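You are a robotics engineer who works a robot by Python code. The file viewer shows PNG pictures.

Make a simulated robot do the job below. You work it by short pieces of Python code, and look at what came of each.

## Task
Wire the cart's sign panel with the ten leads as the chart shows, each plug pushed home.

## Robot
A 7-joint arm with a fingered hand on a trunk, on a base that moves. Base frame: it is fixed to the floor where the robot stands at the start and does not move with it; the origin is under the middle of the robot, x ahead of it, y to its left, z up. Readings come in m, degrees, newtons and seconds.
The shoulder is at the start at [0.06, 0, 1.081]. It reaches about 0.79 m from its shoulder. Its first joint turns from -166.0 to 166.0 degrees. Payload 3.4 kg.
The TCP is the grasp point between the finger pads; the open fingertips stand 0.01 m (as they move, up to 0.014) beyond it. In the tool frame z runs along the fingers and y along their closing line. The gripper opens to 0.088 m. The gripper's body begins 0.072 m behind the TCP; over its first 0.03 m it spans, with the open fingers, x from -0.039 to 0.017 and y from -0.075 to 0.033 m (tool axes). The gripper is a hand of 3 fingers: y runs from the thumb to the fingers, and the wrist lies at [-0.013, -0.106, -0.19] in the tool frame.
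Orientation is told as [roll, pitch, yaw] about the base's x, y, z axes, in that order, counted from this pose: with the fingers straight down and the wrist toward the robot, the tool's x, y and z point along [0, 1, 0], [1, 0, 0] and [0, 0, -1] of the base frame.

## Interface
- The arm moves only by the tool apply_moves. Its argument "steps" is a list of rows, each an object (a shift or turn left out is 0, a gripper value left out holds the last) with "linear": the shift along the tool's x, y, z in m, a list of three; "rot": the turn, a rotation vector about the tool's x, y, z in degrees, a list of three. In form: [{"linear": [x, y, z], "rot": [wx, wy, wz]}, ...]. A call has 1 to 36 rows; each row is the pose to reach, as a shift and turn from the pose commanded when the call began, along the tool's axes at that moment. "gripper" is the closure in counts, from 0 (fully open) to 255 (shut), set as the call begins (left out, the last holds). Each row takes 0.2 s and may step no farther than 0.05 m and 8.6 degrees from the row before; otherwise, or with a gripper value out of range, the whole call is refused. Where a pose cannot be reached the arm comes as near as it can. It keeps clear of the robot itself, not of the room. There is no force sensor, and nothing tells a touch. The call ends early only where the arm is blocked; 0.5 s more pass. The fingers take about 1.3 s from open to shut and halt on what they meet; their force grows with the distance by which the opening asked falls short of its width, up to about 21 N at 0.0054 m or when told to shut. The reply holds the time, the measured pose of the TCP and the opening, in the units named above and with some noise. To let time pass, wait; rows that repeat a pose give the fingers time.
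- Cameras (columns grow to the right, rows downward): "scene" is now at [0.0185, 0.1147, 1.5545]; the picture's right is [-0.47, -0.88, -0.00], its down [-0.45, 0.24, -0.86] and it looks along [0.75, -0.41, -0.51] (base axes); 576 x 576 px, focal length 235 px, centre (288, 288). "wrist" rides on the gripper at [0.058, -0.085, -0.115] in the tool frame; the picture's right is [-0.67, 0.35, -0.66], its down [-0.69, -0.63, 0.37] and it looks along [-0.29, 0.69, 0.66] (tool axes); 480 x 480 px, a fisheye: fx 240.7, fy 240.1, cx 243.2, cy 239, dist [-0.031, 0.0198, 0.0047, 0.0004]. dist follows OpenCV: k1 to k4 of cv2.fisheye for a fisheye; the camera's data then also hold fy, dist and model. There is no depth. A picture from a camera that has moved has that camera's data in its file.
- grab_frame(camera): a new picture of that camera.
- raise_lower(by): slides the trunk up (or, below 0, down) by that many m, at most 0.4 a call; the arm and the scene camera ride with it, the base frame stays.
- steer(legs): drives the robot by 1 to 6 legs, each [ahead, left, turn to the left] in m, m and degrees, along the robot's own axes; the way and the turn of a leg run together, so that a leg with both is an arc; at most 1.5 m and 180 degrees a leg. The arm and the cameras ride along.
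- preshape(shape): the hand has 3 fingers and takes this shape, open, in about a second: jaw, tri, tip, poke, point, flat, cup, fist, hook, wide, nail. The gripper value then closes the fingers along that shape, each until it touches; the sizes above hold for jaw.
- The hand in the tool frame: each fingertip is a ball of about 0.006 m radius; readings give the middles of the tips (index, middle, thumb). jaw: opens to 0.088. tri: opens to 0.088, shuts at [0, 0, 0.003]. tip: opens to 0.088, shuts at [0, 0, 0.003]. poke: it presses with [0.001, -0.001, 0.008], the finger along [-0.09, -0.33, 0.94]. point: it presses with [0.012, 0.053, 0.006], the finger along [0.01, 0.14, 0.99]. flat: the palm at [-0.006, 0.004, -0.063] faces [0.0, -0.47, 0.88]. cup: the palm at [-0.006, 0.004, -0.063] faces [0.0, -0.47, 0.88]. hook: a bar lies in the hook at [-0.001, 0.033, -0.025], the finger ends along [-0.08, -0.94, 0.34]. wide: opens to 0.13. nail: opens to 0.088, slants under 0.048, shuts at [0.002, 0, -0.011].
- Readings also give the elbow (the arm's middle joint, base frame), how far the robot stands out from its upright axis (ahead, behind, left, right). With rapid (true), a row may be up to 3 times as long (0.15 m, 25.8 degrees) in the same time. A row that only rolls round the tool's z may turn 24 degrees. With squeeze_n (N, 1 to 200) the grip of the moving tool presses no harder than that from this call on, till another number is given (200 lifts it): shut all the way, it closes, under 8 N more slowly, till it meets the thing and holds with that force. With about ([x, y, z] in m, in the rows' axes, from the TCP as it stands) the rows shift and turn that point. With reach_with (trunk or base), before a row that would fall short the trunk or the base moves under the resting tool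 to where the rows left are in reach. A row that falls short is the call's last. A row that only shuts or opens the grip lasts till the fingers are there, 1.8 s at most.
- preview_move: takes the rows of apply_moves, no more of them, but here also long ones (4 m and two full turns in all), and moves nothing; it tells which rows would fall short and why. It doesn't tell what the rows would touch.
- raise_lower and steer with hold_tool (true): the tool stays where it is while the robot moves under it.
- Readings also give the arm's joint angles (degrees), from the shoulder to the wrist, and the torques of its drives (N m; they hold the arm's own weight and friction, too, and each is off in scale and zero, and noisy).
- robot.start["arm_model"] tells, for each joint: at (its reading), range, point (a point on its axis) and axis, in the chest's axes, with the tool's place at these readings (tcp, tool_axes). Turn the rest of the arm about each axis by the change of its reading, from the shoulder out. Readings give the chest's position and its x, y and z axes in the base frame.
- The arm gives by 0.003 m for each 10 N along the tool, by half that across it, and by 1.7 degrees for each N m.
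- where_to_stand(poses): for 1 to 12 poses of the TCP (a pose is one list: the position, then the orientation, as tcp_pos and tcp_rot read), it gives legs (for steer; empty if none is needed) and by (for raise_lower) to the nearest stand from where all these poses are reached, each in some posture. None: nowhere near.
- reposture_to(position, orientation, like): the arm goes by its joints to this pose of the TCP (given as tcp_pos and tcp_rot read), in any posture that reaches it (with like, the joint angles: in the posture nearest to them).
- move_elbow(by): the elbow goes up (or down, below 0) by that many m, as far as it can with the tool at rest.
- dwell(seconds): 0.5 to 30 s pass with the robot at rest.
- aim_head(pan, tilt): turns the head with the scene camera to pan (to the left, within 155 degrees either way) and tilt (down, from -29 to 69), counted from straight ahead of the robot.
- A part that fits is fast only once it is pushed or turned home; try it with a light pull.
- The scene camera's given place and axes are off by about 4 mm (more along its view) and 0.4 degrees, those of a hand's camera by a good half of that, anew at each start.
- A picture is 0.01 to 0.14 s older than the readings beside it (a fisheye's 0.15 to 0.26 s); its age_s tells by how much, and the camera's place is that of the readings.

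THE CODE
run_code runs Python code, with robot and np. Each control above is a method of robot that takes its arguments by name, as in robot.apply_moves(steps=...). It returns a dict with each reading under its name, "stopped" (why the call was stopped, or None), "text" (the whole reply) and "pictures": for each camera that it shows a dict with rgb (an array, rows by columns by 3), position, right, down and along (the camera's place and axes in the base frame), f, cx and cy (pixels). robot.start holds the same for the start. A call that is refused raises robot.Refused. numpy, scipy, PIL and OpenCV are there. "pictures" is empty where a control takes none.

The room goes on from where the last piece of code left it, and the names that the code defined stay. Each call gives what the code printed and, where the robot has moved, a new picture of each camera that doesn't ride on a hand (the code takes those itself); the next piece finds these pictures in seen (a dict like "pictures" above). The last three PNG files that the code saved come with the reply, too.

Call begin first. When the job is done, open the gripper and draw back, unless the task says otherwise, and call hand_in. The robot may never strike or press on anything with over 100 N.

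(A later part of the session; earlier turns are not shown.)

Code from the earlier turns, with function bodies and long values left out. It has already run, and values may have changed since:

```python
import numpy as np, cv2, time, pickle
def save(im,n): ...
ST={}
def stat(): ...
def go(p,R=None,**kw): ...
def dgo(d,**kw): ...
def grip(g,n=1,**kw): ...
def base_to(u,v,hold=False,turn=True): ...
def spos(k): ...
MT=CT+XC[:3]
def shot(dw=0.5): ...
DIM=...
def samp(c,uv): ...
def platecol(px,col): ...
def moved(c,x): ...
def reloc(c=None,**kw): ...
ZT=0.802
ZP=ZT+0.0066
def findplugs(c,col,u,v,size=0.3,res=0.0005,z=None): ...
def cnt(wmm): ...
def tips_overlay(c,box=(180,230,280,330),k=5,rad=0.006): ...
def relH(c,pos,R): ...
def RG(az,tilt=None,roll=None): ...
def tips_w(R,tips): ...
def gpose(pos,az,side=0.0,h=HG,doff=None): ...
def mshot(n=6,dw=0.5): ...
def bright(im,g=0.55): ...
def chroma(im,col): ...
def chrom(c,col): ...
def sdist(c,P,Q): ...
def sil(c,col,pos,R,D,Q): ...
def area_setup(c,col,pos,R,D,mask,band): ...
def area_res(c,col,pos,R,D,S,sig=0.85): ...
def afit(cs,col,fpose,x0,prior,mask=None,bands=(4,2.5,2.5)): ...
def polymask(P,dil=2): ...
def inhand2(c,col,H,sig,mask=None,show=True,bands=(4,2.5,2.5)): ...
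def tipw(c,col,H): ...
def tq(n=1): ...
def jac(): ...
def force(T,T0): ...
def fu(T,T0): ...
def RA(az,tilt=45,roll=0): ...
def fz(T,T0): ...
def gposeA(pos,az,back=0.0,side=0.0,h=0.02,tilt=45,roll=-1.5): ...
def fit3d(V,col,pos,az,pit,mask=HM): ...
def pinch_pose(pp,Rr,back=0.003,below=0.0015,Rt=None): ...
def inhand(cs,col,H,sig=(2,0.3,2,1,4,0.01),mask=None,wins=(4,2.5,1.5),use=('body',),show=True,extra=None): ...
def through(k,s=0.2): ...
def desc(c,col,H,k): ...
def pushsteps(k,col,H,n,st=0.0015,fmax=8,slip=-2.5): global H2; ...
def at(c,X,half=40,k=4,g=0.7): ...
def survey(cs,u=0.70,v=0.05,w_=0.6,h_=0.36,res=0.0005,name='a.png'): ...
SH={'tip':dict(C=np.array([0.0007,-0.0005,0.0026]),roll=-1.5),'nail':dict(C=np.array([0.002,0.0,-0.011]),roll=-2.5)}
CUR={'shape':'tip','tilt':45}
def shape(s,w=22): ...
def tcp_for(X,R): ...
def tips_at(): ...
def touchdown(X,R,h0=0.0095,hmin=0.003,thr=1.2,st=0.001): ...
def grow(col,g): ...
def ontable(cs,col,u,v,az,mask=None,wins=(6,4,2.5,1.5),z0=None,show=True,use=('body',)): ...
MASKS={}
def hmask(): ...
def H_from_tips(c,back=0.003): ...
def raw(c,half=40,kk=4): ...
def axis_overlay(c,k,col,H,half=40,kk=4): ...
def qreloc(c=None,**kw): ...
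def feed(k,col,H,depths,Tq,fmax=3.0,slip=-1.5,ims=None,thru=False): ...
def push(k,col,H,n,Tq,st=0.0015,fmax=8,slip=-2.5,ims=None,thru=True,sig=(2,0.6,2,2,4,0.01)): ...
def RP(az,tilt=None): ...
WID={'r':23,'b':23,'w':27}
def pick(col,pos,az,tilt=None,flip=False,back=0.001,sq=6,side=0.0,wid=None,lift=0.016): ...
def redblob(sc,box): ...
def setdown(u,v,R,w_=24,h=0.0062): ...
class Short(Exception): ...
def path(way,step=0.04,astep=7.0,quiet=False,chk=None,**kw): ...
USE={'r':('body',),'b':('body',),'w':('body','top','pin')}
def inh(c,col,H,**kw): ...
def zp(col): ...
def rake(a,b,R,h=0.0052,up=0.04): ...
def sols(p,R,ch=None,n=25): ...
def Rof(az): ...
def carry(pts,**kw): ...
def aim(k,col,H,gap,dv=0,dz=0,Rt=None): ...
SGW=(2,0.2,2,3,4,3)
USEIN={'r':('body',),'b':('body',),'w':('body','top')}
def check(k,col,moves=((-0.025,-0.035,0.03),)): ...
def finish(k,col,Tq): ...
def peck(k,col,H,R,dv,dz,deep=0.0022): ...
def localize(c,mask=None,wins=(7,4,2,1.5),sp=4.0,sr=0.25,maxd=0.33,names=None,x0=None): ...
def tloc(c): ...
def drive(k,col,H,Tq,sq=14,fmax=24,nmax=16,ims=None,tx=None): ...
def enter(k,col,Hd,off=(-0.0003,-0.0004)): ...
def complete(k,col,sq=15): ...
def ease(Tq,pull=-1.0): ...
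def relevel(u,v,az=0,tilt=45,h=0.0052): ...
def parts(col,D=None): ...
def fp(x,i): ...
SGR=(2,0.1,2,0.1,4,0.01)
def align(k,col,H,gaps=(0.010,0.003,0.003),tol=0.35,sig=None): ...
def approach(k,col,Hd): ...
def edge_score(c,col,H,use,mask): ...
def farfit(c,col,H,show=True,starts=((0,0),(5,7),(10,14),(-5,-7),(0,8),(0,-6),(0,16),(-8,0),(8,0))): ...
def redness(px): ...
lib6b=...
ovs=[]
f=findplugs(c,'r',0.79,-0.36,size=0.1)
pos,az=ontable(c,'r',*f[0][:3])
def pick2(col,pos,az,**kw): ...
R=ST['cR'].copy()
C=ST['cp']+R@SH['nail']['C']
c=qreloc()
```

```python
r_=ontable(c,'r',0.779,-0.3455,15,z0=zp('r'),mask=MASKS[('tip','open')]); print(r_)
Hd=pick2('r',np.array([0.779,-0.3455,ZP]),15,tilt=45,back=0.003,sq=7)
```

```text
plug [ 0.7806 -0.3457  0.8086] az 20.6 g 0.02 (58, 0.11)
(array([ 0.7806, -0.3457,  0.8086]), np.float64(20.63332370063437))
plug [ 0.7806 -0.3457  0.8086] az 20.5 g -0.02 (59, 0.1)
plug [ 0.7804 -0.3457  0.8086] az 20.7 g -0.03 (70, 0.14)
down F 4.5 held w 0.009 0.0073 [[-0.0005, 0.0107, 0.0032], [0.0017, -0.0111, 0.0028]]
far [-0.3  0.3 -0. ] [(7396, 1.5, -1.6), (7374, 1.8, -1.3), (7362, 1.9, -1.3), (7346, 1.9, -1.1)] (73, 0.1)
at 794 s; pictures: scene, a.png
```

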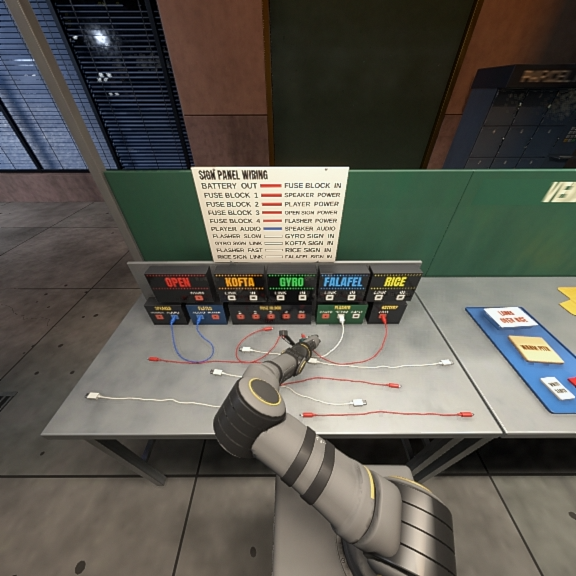

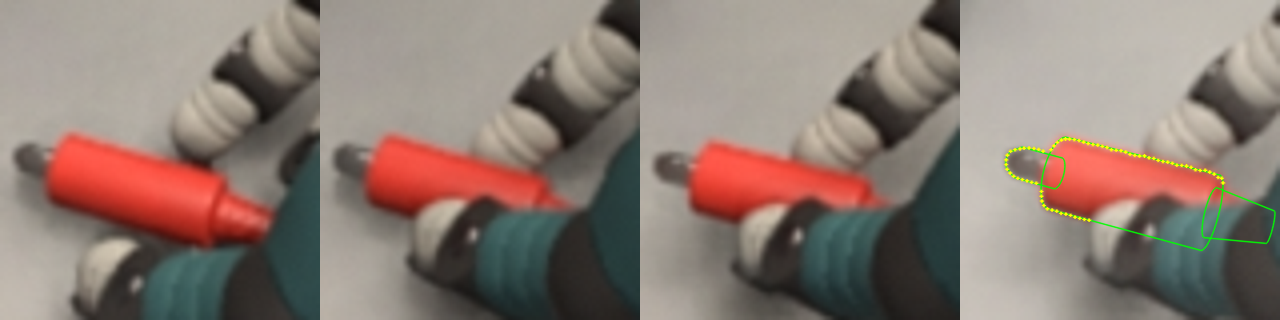

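```python
def approach(k,col,Hd):
    c=qreloc(wins=(10,6,4,2,1.5)); print(ST['lx'].round(1),ST['lq'][1],c['r']['fingertips'][::2])
    H=farfit(c,col,Hd,starts=((0,0),(5,7),(-5,-7),(0,8),(0,-6))); print(desc(c,col,H,k)); ST['far']=ST['ov']
    p,R=aim(k,col,H,0.030)
    if (p+R@MT)[0]+0.030+DIM[col]['pl']+0.003>0.847: raise Exception('plug pitched too far up in the hand')
    go(p,R,step=0.01,astep=4,quiet=True)
    c,H=align(k,col,H,sig=SGW if col=='w' else SGR); return c,H
carry([((0.780,-0.343,0.840),10),((0.785,-0.338,0.8515),0)],quiet=True)
ok=enter('FBIN','r',Hd); print(ok)
save(np.hstack([np.vstack([ST['far'],ST['far']*0]),ST['eim']]),'a.png')
```

```text
[ 0.4 -0.2  0.4 -0.2  0.1 -0.1 -0.1] 0.17 [[-0.0005, 0.0107, 0.0032], [0.0017, -0.0111, 0.0028]]
far [0.1 0.  0.1] [(7791, 0.4, 3.0), (7786, 0.5, 3.2), (7782, 0.5, 3.1), (7781, 0.7, 3.4)] (74, 0.14)
tip [-53.18   0.46   0.72] az 1.7 pit 1.3
align 0.01 tip [-10.41  -1.    -0.84] az 0.2 pit -0.7 [ 0.2  0.  -0.1  0.  -0.7 -0. ] (54, 0.13)
align 0.003 tip [-2.44  0.53  0.54] az 0.1 pit 0.3 [ 0.2 -0.  -0.1  0.   0.3 -0. ] (53, 0.16)
align 0.003 tip [-2.37  0.12  0.04] az -0.3 pit 0.4 [ 0.2  0.  -0.1 -0.   0.4  0. ] (54, 0.2)
peck -0.3 -0.4 F 0.6 [ 0.8 -0.2 -0.1] tip [ 0.69 -0.32 -0.  ] az -0.4 pit 2.0 [-0.4 -0.  -0.   0.   1.6] w 0.0073
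enter F 1.8 tip [ 1.66 -0.47  0.01] az -0.4 pit -0.0 [-0.8 -0.  -0.1  0.  -0.4] give [-1.3 -0.2  0.6]
False
at 805 s; pictures: scene, a.png
```

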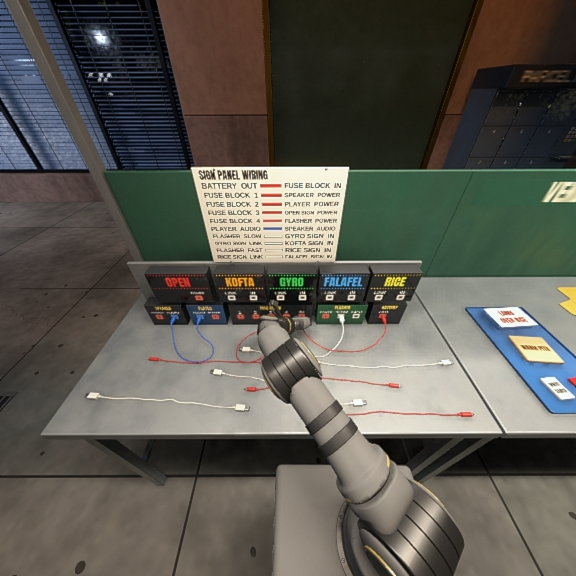

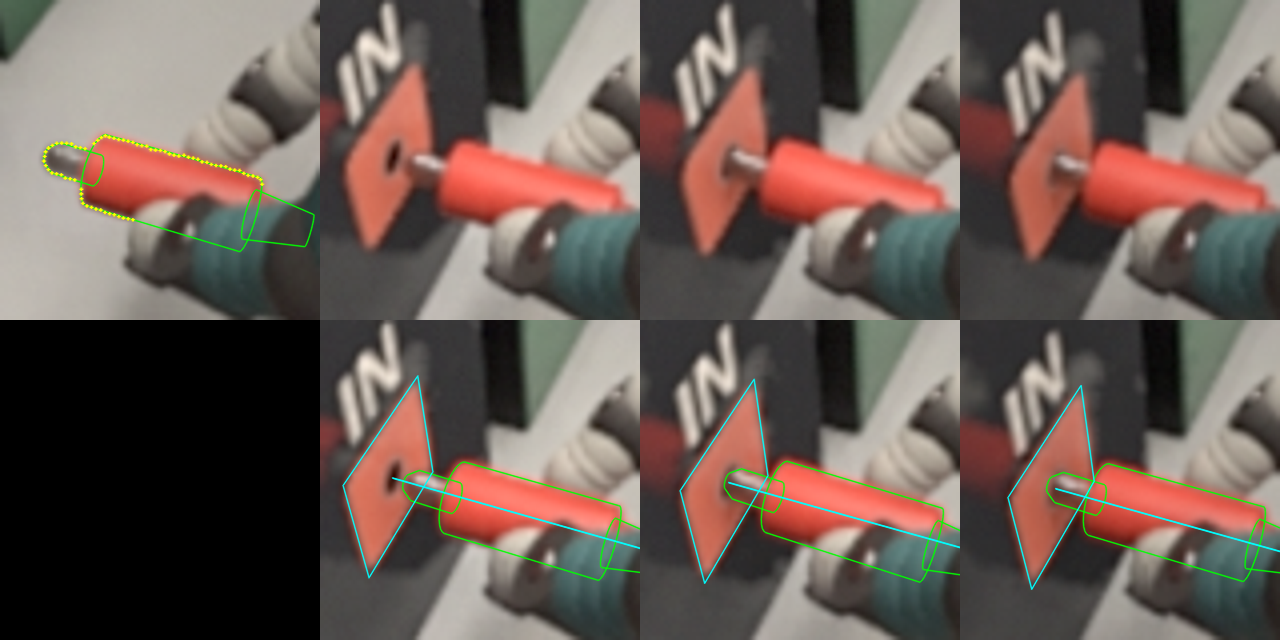

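```python
E=ST['E']; H2=E['H2']; ims=[]
def step(k,col,H2,Tq,d=0.0015,thru=True):
    dgo([d,0,0],quiet=True); F=fu(tq(),Tq); c=shot(); cl=tloc(c)
    sg=(2,1,2,2,4,2 if col=='w' else 0.01)
    H3=inh(cl,col,H2,extra=through(k) if thru else None,sig=sg if thru else (SGW if col=='w' else SGR),use=USEIN[col],show=False)
    print('step F %.1f'%F,desc(cl,col,H3,k),'slip %.1f'%((H3[0]-ST['E']['H'][0])@H3[1][:,0]*1000),'give',ST['tx'][:3].round(1),c['r']['gripper_width'])
    return cl,H3,F
for i in range(3):
    cl,H2,F=step('FBIN','r',H2,E['Tq'],thru=False); ims.append(np.vstack([raw(cl),axis_overlay(cl,'FBIN','r',H2)]))
    if F>6: break
save(np.hstack(ims),'a.png')
```

```text
step F 3.0 tip [ 2.32 -0.27  0.07] az -0.4 pit 0.3 slip -1.1 give [-1.8  0.   0.6] 0.008
step F 4.1 tip [ 2.93 -0.31  0.28] az -0.4 pit -0.0 slip -1.4 give [-2.3  0.   0.6] 0.008
step F 4.9 tip [ 3.9  -0.71 -0.09] az -0.4 pit -0.9 slip -1.5 give [-2.8 -0.4  0.7] 0.008
at 808 s; pictures: scene, a.png
```

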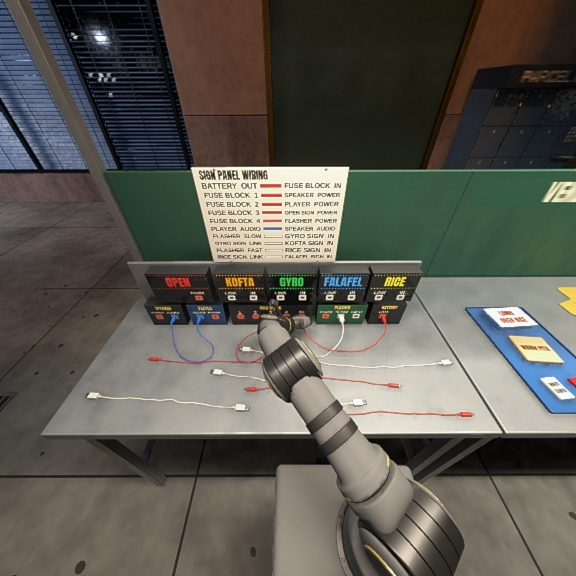

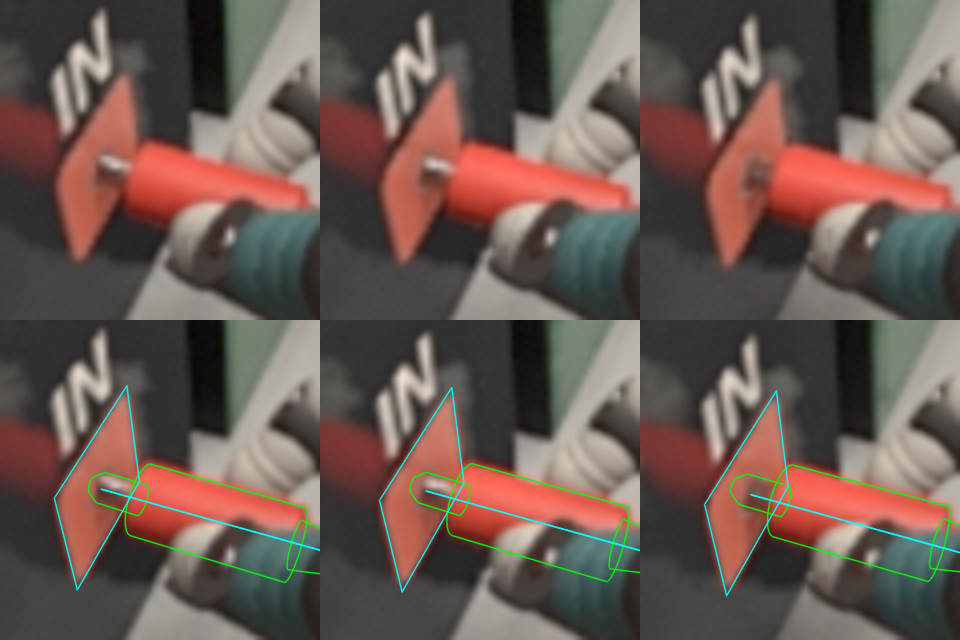

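```python
ST['E']['H2']=H2; ST['onplate']=True
ims=[]
cl,H2,done=drive('FBIN','r',H2,E['Tq'],sq=13,ims=ims,tx=ST['tx'],nmax=10)
print(done,cl['r']['fingertips'])
ims=(ims+[ims[0]*0]*8)[:8] if len(ims)<8 else ims[-8:]
save(np.vstack([np.hstack(ims[:4]),np.hstack(ims[4:8])]),'a.png')
```

```text
drive start tip [ 3.98 -0.43  0.01] az -0.2 pit -0.5 w 0.0085
depth,F,slip,give [(4.5, 7.9, -0.6, -3.6), (4.7, 10.1, -1.6, -4.4), (8.4, 8.9, -1.0, -3.3), (9.1, 8.5, -1.3, -3.6), (9.1, 10.3, -1.5, -4.5)] tip [ 9.09 -0.3  -0.05] az 0.1 pit -0.6
1 [[-0.0003, 0.0097, 0.0024], [-0.0066, -0.0012, -0.0495], [0.0014, -0.0092, 0.0019]]
at 815 s; pictures: scene, a.png
```

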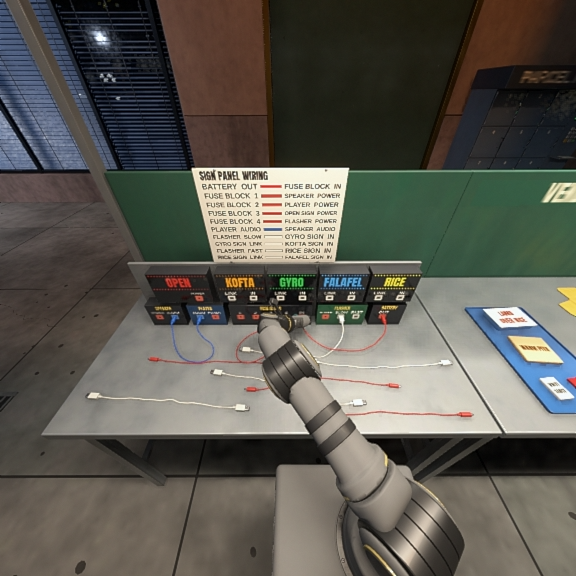

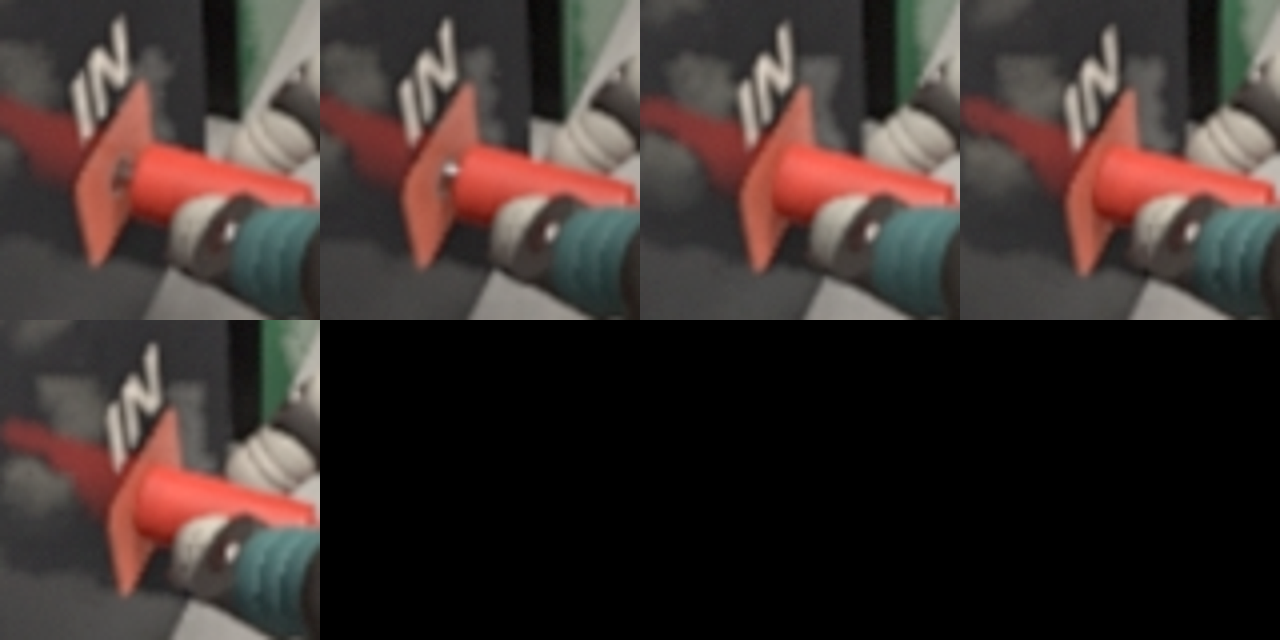

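```python
for i in range(2):
    cl,H2,F=step('FBIN','r',H2,E['Tq'],d=0.0012)
im=finish('FBIN','r',E['Tq']); save(im,'a.png')
```

```text
step F 12.0 tip [ 9.54 -0.4   0.02] az 0.4 pit -0.1 slip -3.3 give [-5.   0.4  1.7] 0.0087
step F 11.7 tip [ 9.75 -0.35  0.16] az 0.5 pit 0.8 slip -3.8 give [-5.4  0.5  1.8] 0.0086
ease [3.3, -2.1]
CHECK FBIN front beyond face mm -0.73 az -2.0 pit -0.2 g -0.09 (71, 0.24)
at 822 s; pictures: scene, a.png
```

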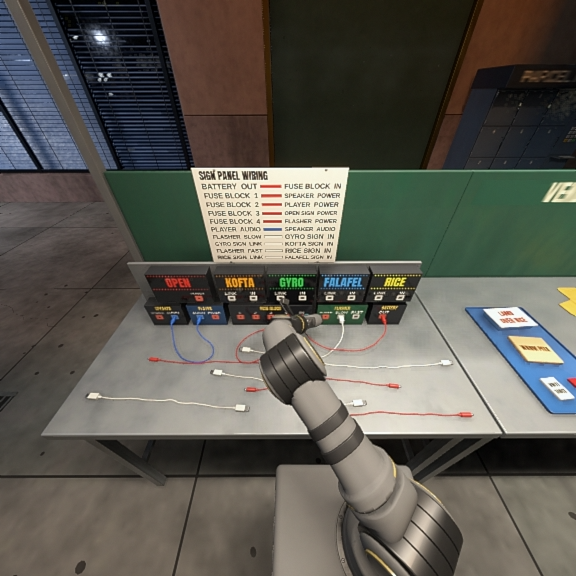

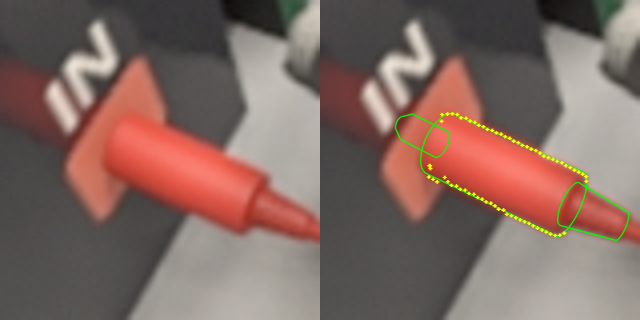

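```python
ST['onplate']=False
V=[]
go((0.74,-0.40,0.97),RP(0),quiet=True); V.append(qreloc())
go((0.66,-0.58,0.97),RP(0),quiet=True); V.append(qreloc())
survey([V[0]],0.68,-0.35,0.6,0.40,0.0006,name='a.png')
survey([V[1]],0.68,-0.60,0.6,0.40,0.0006,name='b.png')
save(np.hstack([V[0]['rgb'],V[1]['rgb']]),'c.png')
```

```text
at 826 s; pictures: scene, a.png, b.png, c.png
```

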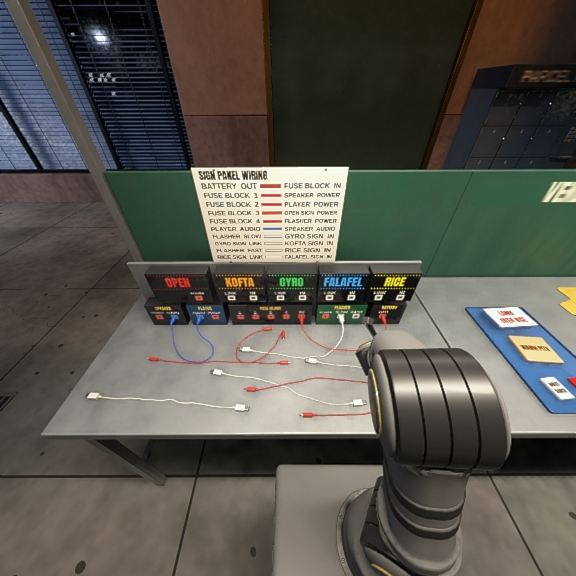

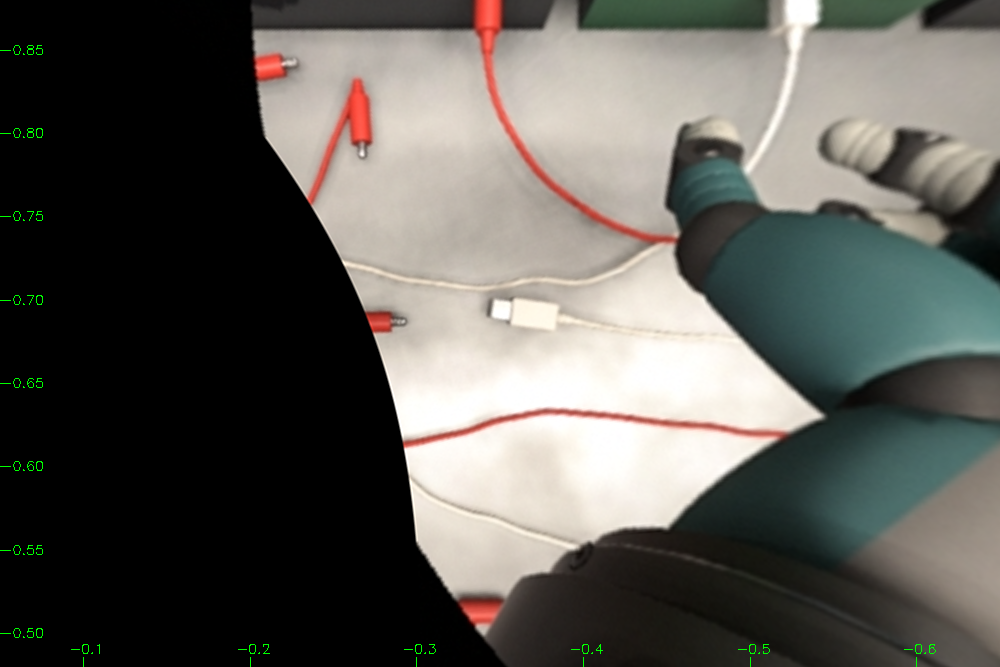

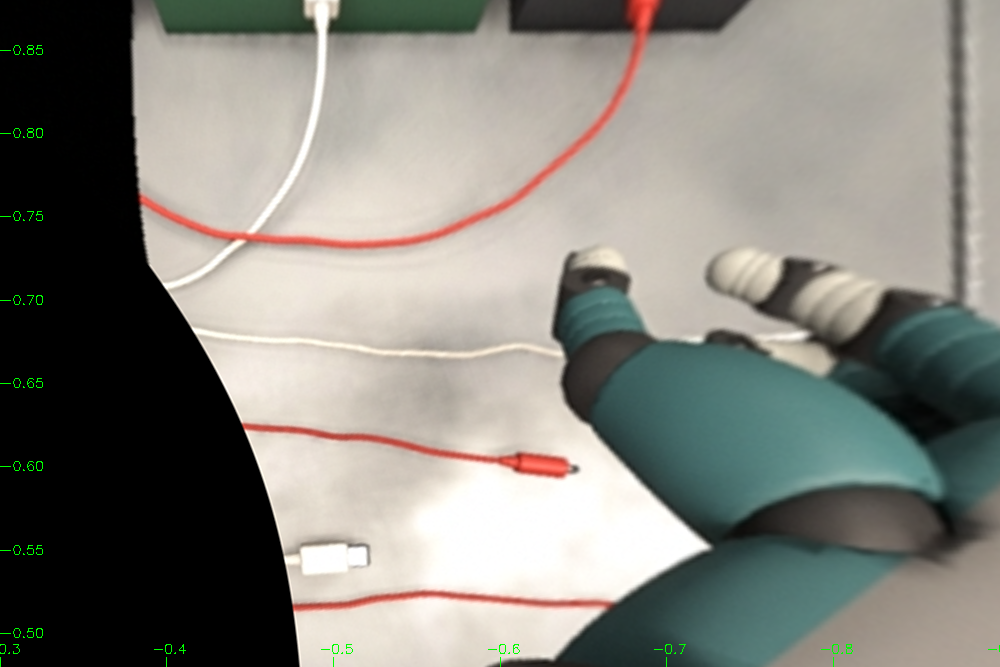

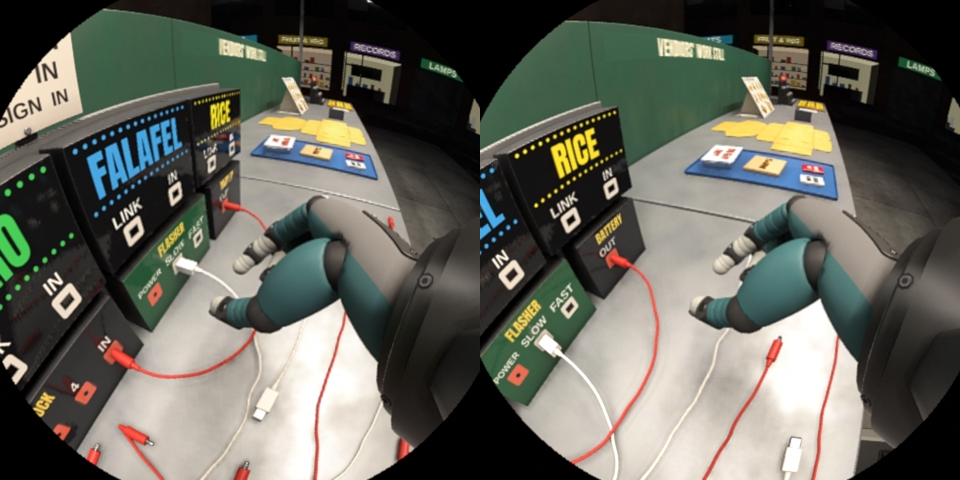

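```python
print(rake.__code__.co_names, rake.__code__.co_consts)
go((0.68,-0.33,0.90),RP(0,12),quiet=True)
c=qreloc()
rake((0.690,-0.319),(0.735,-0.322),RP(0,12))
go((0.70,-0.36,0.93),RP(30,45),quiet=True); c=qreloc()
survey([c],0.72,-0.33,0.4,0.28,0.0004,name='a.png')
```

```text
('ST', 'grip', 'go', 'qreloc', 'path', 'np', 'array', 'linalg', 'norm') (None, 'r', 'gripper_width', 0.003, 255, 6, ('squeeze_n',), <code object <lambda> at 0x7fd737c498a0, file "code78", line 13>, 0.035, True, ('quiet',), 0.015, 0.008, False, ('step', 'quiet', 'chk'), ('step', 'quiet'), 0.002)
at 841 s; pictures: scene, a.png
```

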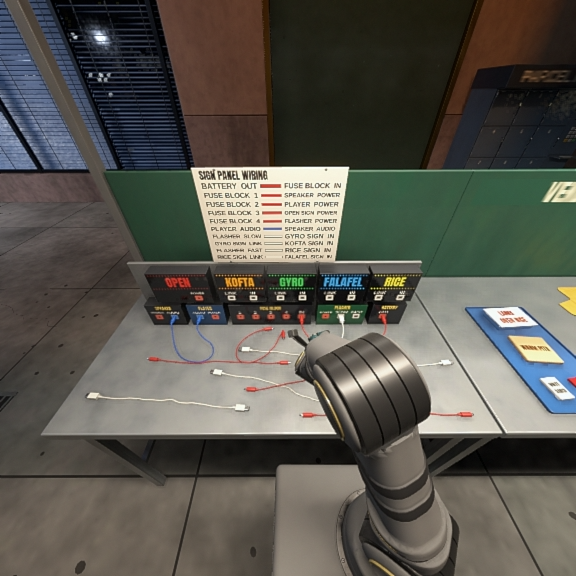

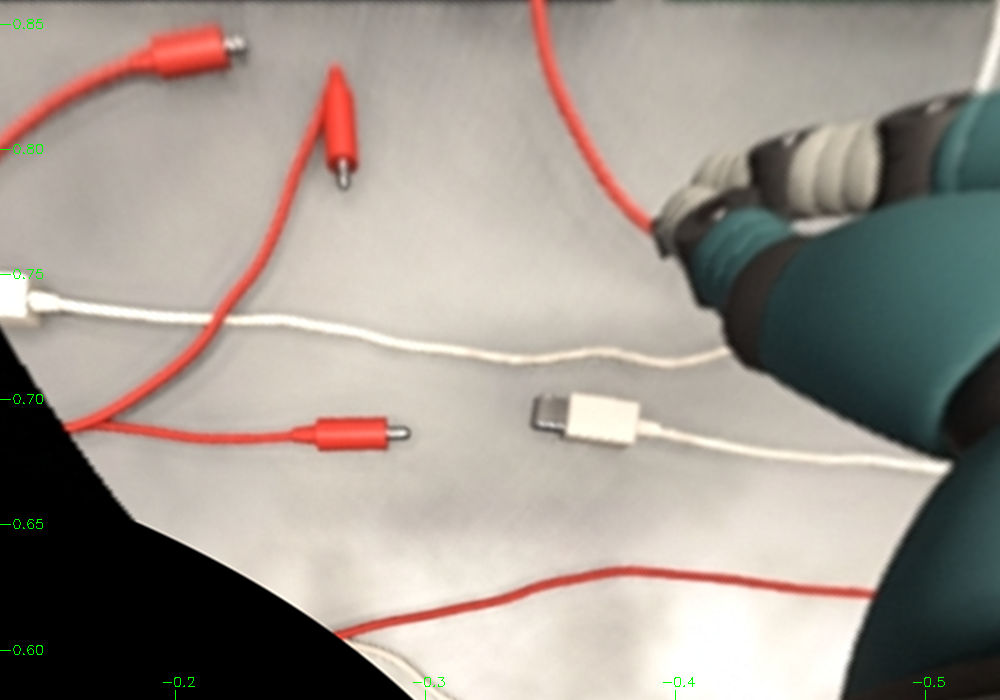

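```python
grip(cnt(21)); print(ST['r']['fingertips'])
r_=ontable(c,'w',0.692,-0.371,85,z0=zp('w')); print(r_)
Hd=pick2('w',r_[0],r_[1],tilt=45,back=0.002,sq=7,wid=21)
```

```text
[[-0.0002, 0.0153, 0.0027], [-0.0072, -0.0025, -0.0401], [0.0, -0.0169, 0.0027]]
plug [ 0.6912 -0.3696  0.8078] az 81.1 g -0.03 (106, 0.15)
(array([ 0.6912, -0.3696,  0.8078]), np.float64(81.0861787836795))
plug [ 0.6917 -0.3701  0.8078] az 80.8 g 0.26 (89, 0.14)
plug [ 0.6919 -0.3703  0.8078] az 80.8 g 0.22 (124, 0.21)
down F 3.5 held w 0.0146 0.0147 [[-0.0001, 0.0107, 0.0034], [0.0005, -0.0152, 0.0019]]
far [-0.1  0.4  0.4] [(14951, -0.3, -1.8), (14924, -0.2, -1.6), (14841, -0.2, -1.5), (14721, -1.2, -2.1)] (119, 0.19)
at 852 s; pictures: scene, a.png
```

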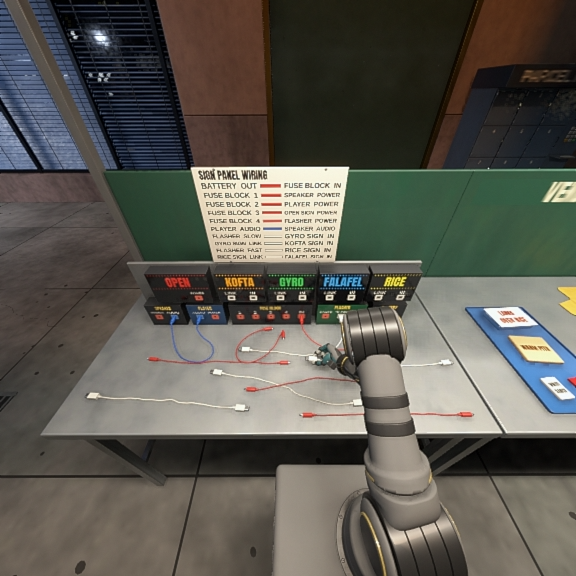

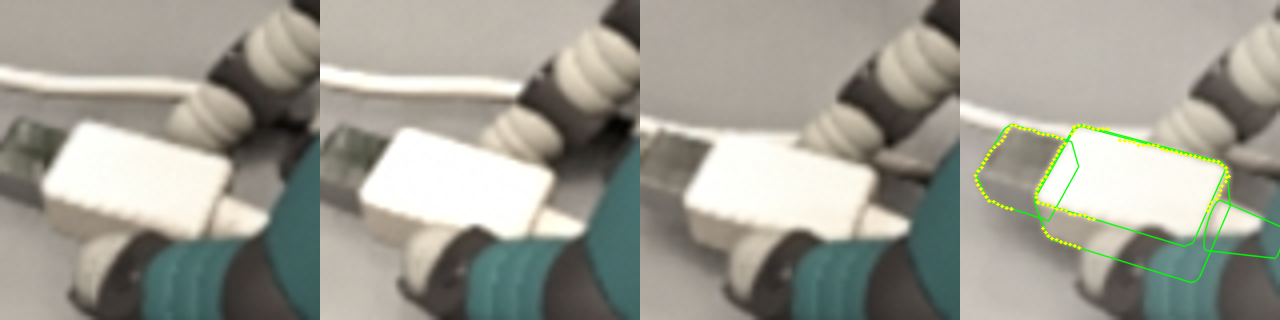

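```python
carry([((0.695,-0.385,0.85),65),((0.72,-0.42,0.865),25),((0.755,-0.46,0.87),0),((0.765,-0.52,0.865),0)],quiet=True)
c=qreloc(); save(c['rgb'],'a.png'); stat()
```

```text
t 857.2 p [ 0.7653 -0.5228  0.865 ] err mm [ 2.1659 -0.6302 -1.5237] aerr [-0.3 -0.4  0.4] w 0.0154 q [-38.5, 47.8, -36.6, 113.4, 82.7, -23.5, 35.1]
at 857 s; pictures: scene, a.png
```

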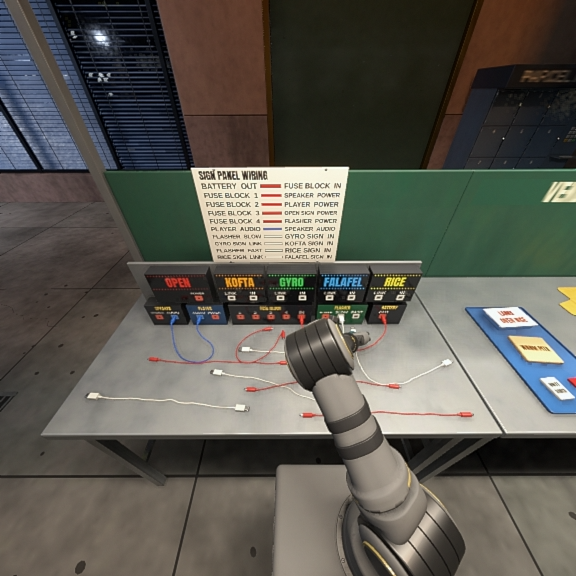

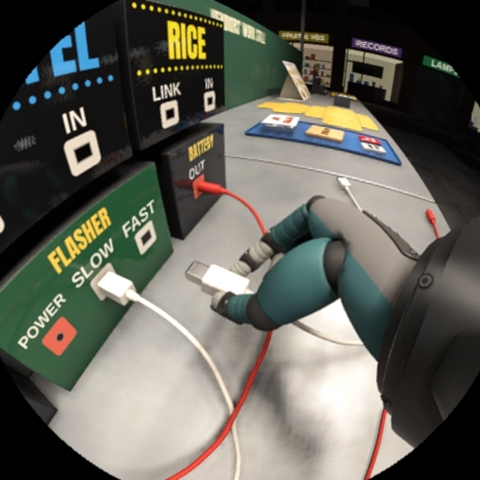

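```python
carry([((0.782,-0.553,0.8525),0)],quiet=True)
ok=enter('FAST','w',Hd); print(ok)
save(np.hstack([np.vstack([ST['far'],ST['far']*0]),ST['eim']]),'a.png')
```

```text
[ 0.5  0.3 -0.1  0.3 -0.  -0.3 -0.1] 0.12 [[-0.0001, 0.0107, 0.0034], [0.0005, -0.0152, 0.0019]]
far [0.1 0.3 2. ] [(18307, -2.9, 11.6), (18275, -2.8, 11.7), (18275, -2.9, 11.8), (12074, -2.6, 9.1)] (133, 0.14)
tip [-54.2    1.73   7.47] az -2.4 pit 10.1
align 0.01 tip [-10.07  -0.51  -0.13] az -0.9 pit -0.2 [-0.2 -0.  -0.1 -0.9 -0.6  0.8] (132, 0.2)
align 0.003 tip [-2.23  0.59 -0.65] az -0.5 pit -1.3 [-0.3 -0.  -0.1 -0.5 -1.3  1.3] (133, 0.2)
align 0.003 tip [-3.05  0.65  1.14] az 0.5 pit 1.0 [-0.1 -0.  -0.   0.5  1.   0.8] (131, 0.16)
peck -0.3 -0.4 F 0.9 [ 2.3 -1.  -1.2] tip [1.69 0.23 1.31] az 0.4 pit 4.8 [-0.1  0.  -0.1 -0.1  3.8] w 0.0154
enter F 1.6 tip [1.86 0.28 0.68] az 1.2 pit 3.7 [-0.6  0.  -0.2  0.7  2.7] give [-1.2  0.2 -0. ]
False
at 869 s; pictures: scene, a.png
```

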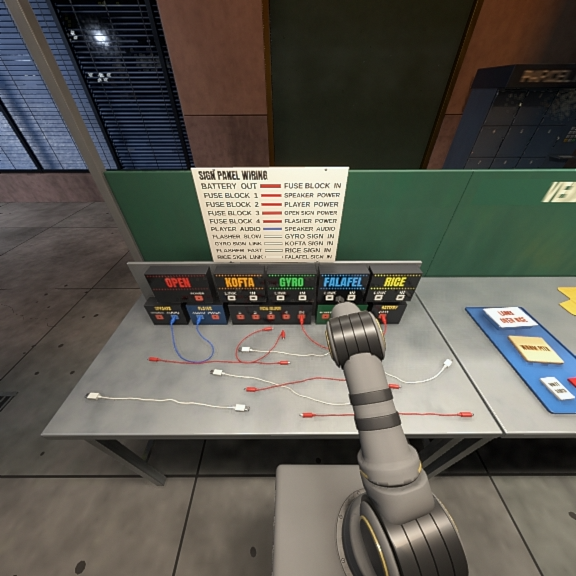

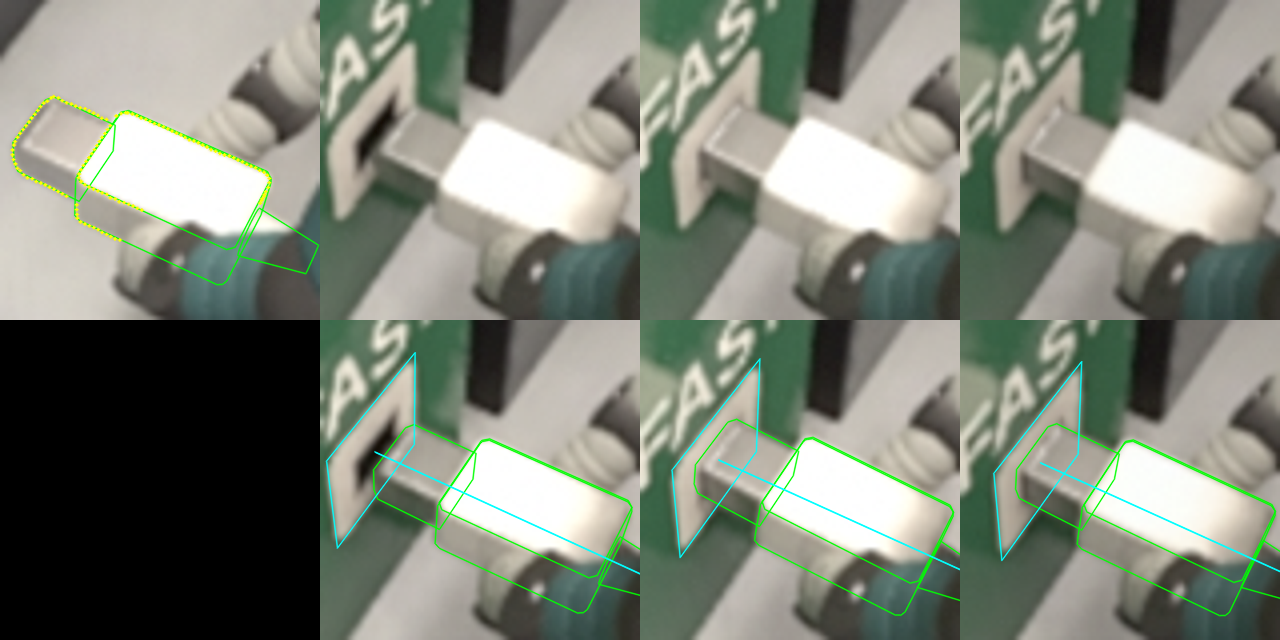

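```python
def steps(k,col,n=3,fmax=6,thru=False,d=0.0015,name='a.png'):
    E=ST['E']; ims=[]; ds=[]
    for i in range(n):
        cl,H2,F=step(k,col,E['H2'],E['Tq'],thru=thru,d=d); E['H2']=H2; ims.append(np.vstack([raw(cl),axis_overlay(cl,k,col,H2)]))
        ds.append((tipw(cl,col,H2)-spos(k))[0]*1000)
        if F>fmax or ds[-1]>3.6: break
    ST['sim']=np.hstack(ims)
    if name: save(ST['sim'],name)
    return ds
steps('FAST','w')
```

```text
step F 3.6 tip [3.01 0.69 1.49] az 2.7 pit 4.4 slip -1.3 give [-0.8 -0.1  0.5] 0.0156
step F 4.8 tip [3.37 0.94 1.81] az 2.9 pit 4.8 slip -1.5 give [-1.7  0.1  0.4] 0.0149
step F 5.4 tip [3.96 1.   1.96] az 3.1 pit 5.1 slip -1.8 give [-2.3  0.1  0.4] 0.0149
at 872 s; pictures: scene, a.png
```

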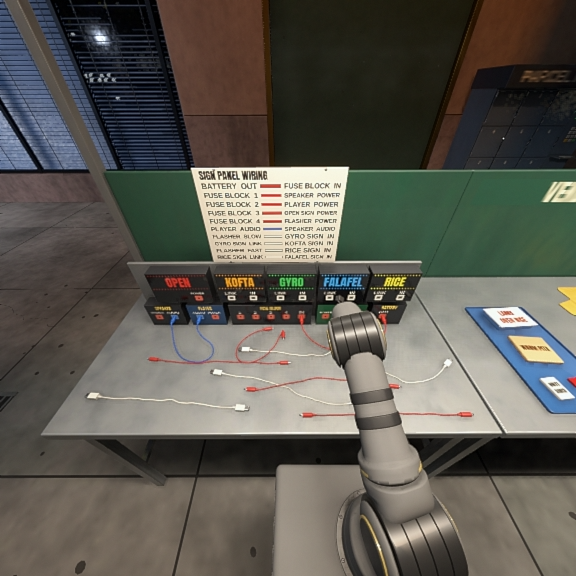

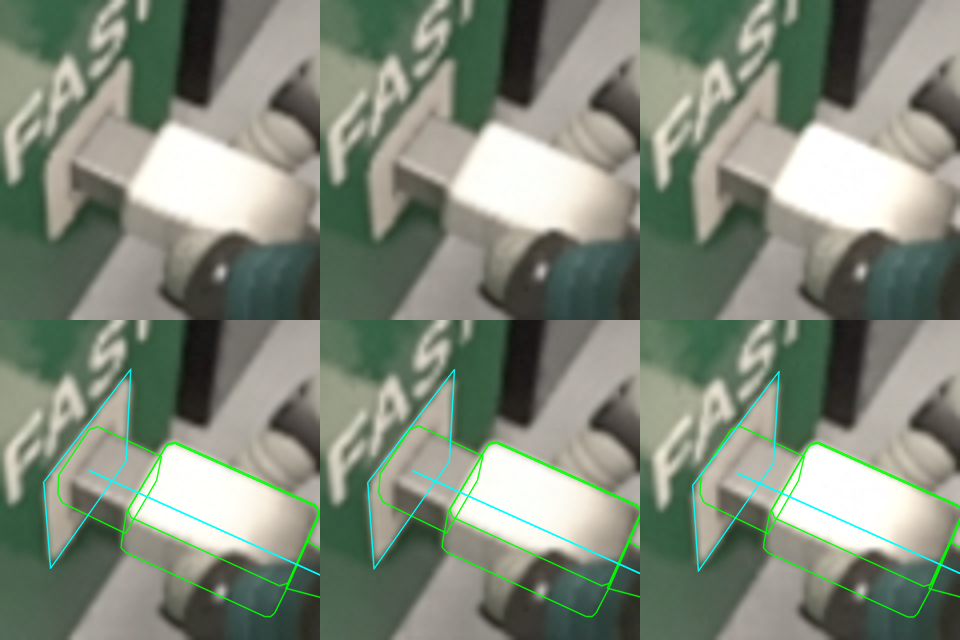

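```python
def complete(k,col,sq=13,name='b.png'):
    E=ST['E']; ims=[]; ST['onplate']=(col=='r')
    cl,H2,done=drive(k,col,E['H2'],E['Tq'],sq=sq,ims=ims,tx=ST['tx'],nmax=14); E['H2']=H2
    top_=np.hstack(([ims[0]*0]+ims)[-2:])
    if not done: save(top_,name); print('NOT DONE'); ST['onplate']=False; return False
    cl,H2,F=step(k,col,H2,E['Tq'],d=0.0012)
    im=finish(k,col,E['Tq']); ST['onplate']=False; save(np.hstack([top_,im]),name); return True
complete('FAST','w')
```

```text
drive start tip [5.33 0.21 0.97] az 2.7 pit 4.2 w 0.0119
depth,F,slip,give [(6.3, 5.9, -0.4, -2.9), (6.9, 7.3, -0.8, -3.8), (7.7, 9.6, -1.0, -4.8), (8.3, 11.9, -1.6, -5.6), (8.1, 11.7, -3.3, -6.1), (8.5, 12.9, -5.0, -6.0)] tip [8.49 1.03 0.45] az 5.5 pit 3.7
NOT DONE
at 880 s; pictures: scene, b.png
```

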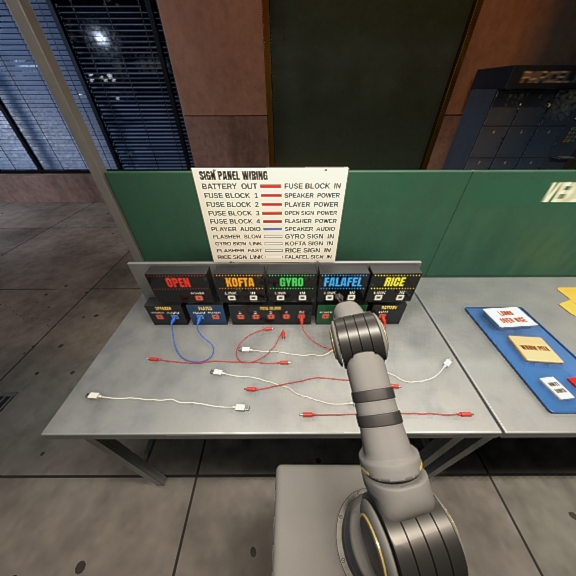

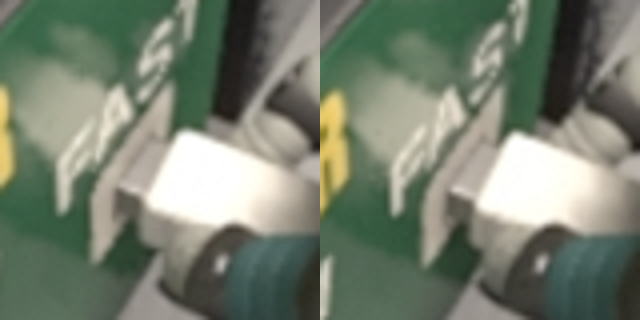

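```python
WID={'r':21,'b':21,'w':23}
def regrip(k,col,dep,back=0.005,sq=17):
    E=ST['E']; ease(E['Tq'],pull=0.5); grip(cnt(WID[col]))
    R=RP(0,45); ctr=spos(k)+np.array([dep/1000-DIM[col]['pl']-0.014,0,0]); X=ctr-[back,0,0]
    go(tcp_for(X,R),R,quiet=True,step=0.006,astep=4); c=qreloc(); go(tcp_for(X,R),R,quiet=True); c=qreloc(); go(tcp_for(X,R),R,quiet=True)
    E['Tq']=tq(2)
    H=(R.T@(ctr-ST['cp']),R.T); E['H']=H; E['H2']=H; ST['tx']=None
    grip(255,squeeze_n=7); c=shot(); cl=tloc(c); print('regrip',force(tq(),E['Tq']).round(1),cl['r']['fingertips'][::2])
    return cl
cl=regrip('FAST','w',8.4)
save(np.hstack([raw(cl),axis_overlay(cl,'FAST','w',ST['E']['H'])]),'a.png')
complete('FAST','w',sq=17)
```

```text
ease [10.8, 9.5, 6.0, 3.9, 1.8, 1.6, 0.4]
regrip [ 1.3  0.7 -0.3] [[0.0009, 0.0113, 0.0033], [-0.0001, -0.0129, 0.0015]]
drive start tip [ 8.7  -0.07  0.13] az 0.1 pit 0.4 w 0.012
depth,F,slip,give [(8.8, 5.3, -0.3, -1.5), (8.8, 10.0, -1.0, -2.8), (9.1, 11.7, -1.1, -4.4), (12.4, 10.3, -0.6, -3.6), (12.8, 10.9, -0.6, -4.4)] tip [12.82  0.35  0.06] az 2.9 pit 0.0
step F 12.5 tip [12.96  0.45  0.18] az 2.7 pit 0.6 slip -0.8 give [-5.1 -0.4  0.6] 0.0122
ease [10.3, 9.4, 6.6, 3.4, 2.4, -1.7]
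CHECK FAST front beyond face mm -0.10 az 0.9 pit 1.5 g 0.19 (135, 0.17)
at 908 s; pictures: scene, a.png, b.png
```

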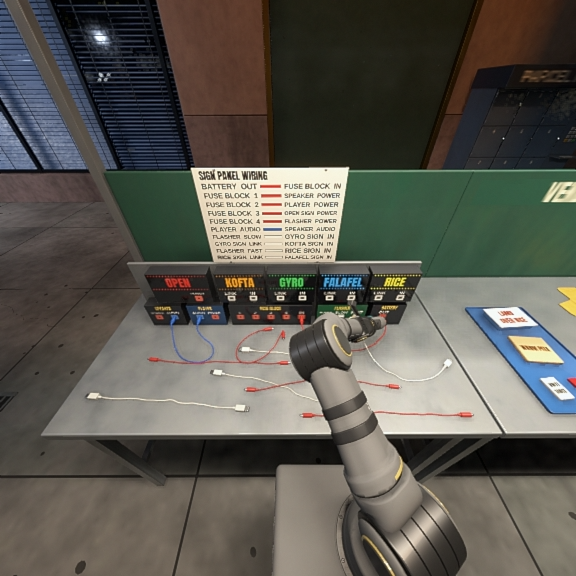

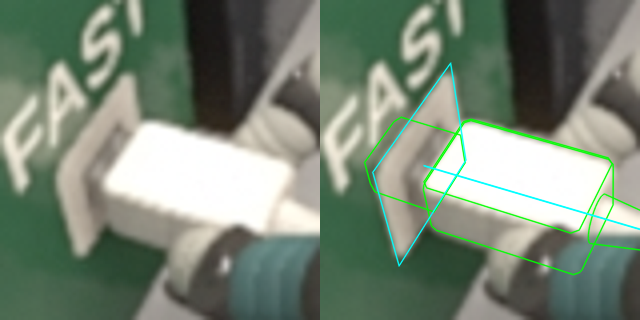

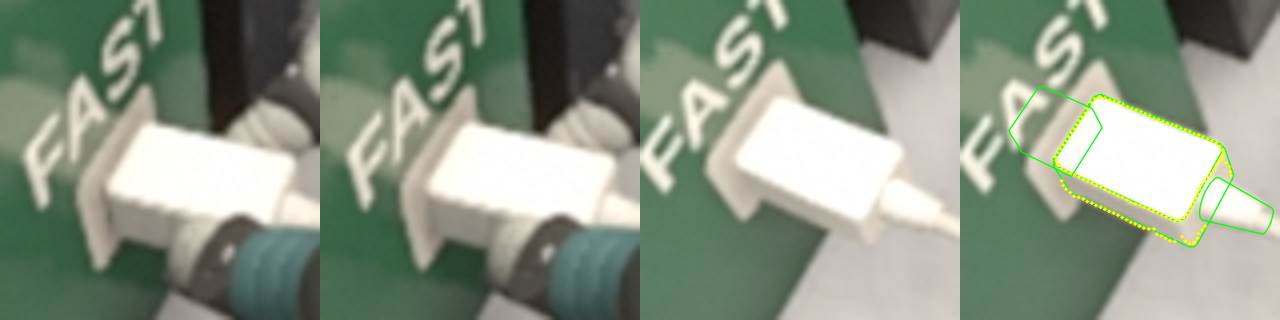

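```python
go((0.72,-0.60,0.95),RP(0),quiet=True)
base_to(0.2,-0.62)
go((0.68,-0.78,0.93),RP(-30),quiet=True); c=qreloc(wins=(14,10,6,4,2,1.5)); print(ST['lx'].round(1),ST['lq']); stat()
survey([c],0.68,-0.75,0.4,0.32,0.0004,name='a.png'); save(c['rgb'],'b.png')
```

```text
base [ 0.2013 -0.6171 -0.3   ]
weak localisation None none
Traceback (most recent call last):
  File "code121", line 3, in <module>
    go((0.68,-0.78,0.93),RP(-30),quiet=True); c=qreloc(wins=(14,10,6,4,2,1.5)); print(ST['lx'].round(1),ST['lq']); stat()
                                                                                      ^^^^^^^^^^^^^^
AttributeError: 'NoneType' object has no attribute 'round'
at 913 s; pictures: scene
```

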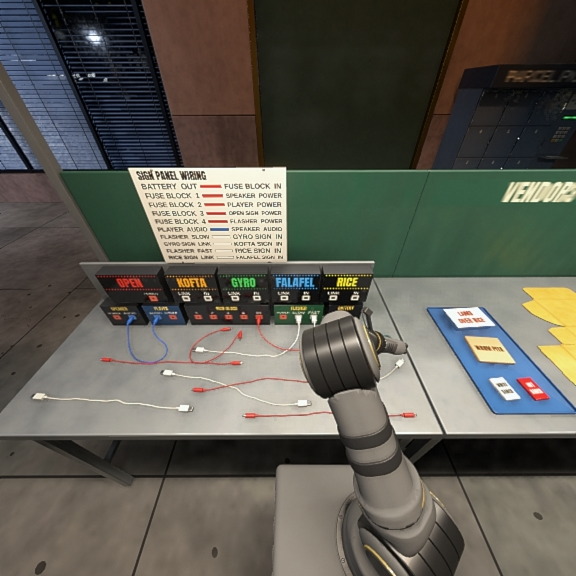

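```python
go((0.72,-0.58,0.93),RP(0),quiet=True); c=qreloc(wins=(14,10,6,4,2,1.5)); print(ST['lx'].round(1),ST['lq']); c=qreloc(); print(ST['lx'].round(1),ST['lq'])
go((0.66,-0.77,0.90),RP(-40),quiet=True); c=shot(); stat()
survey([c],0.68,-0.78,0.3,0.24,0.0004,name='a.png'); save(c['rgb'],'b.png')
```

```text
[-2.7 -2.   0.2  0.3  0.2 -0.4 -0.1] ({'FPOW': 41, 'SLOW': 35, 'FAST': 37, 'BAT': 41, 'FIN': 44, 'RLINK': 44, 'RIN': 44}, 0.11)
[ 0.   0.1  0.1  0.   0.1 -0.  -0.1] ({'FPOW': 42, 'SLOW': 35, 'FAST': 36, 'BAT': 41, 'FIN': 44, 'RLINK': 44, 'RIN': 44}, 0.1)
t 918.9 p [ 0.6642 -0.771   0.9002] err mm [ 4.2289 -0.9802  0.2   ] aerr [-0.  -0.4  0.3] w 0.0231 q [-39.7, 42.4, -40.7, 115.0, 133.4, -44.6, 9.1]
at 919 s; pictures: scene, a.png, b.png
```

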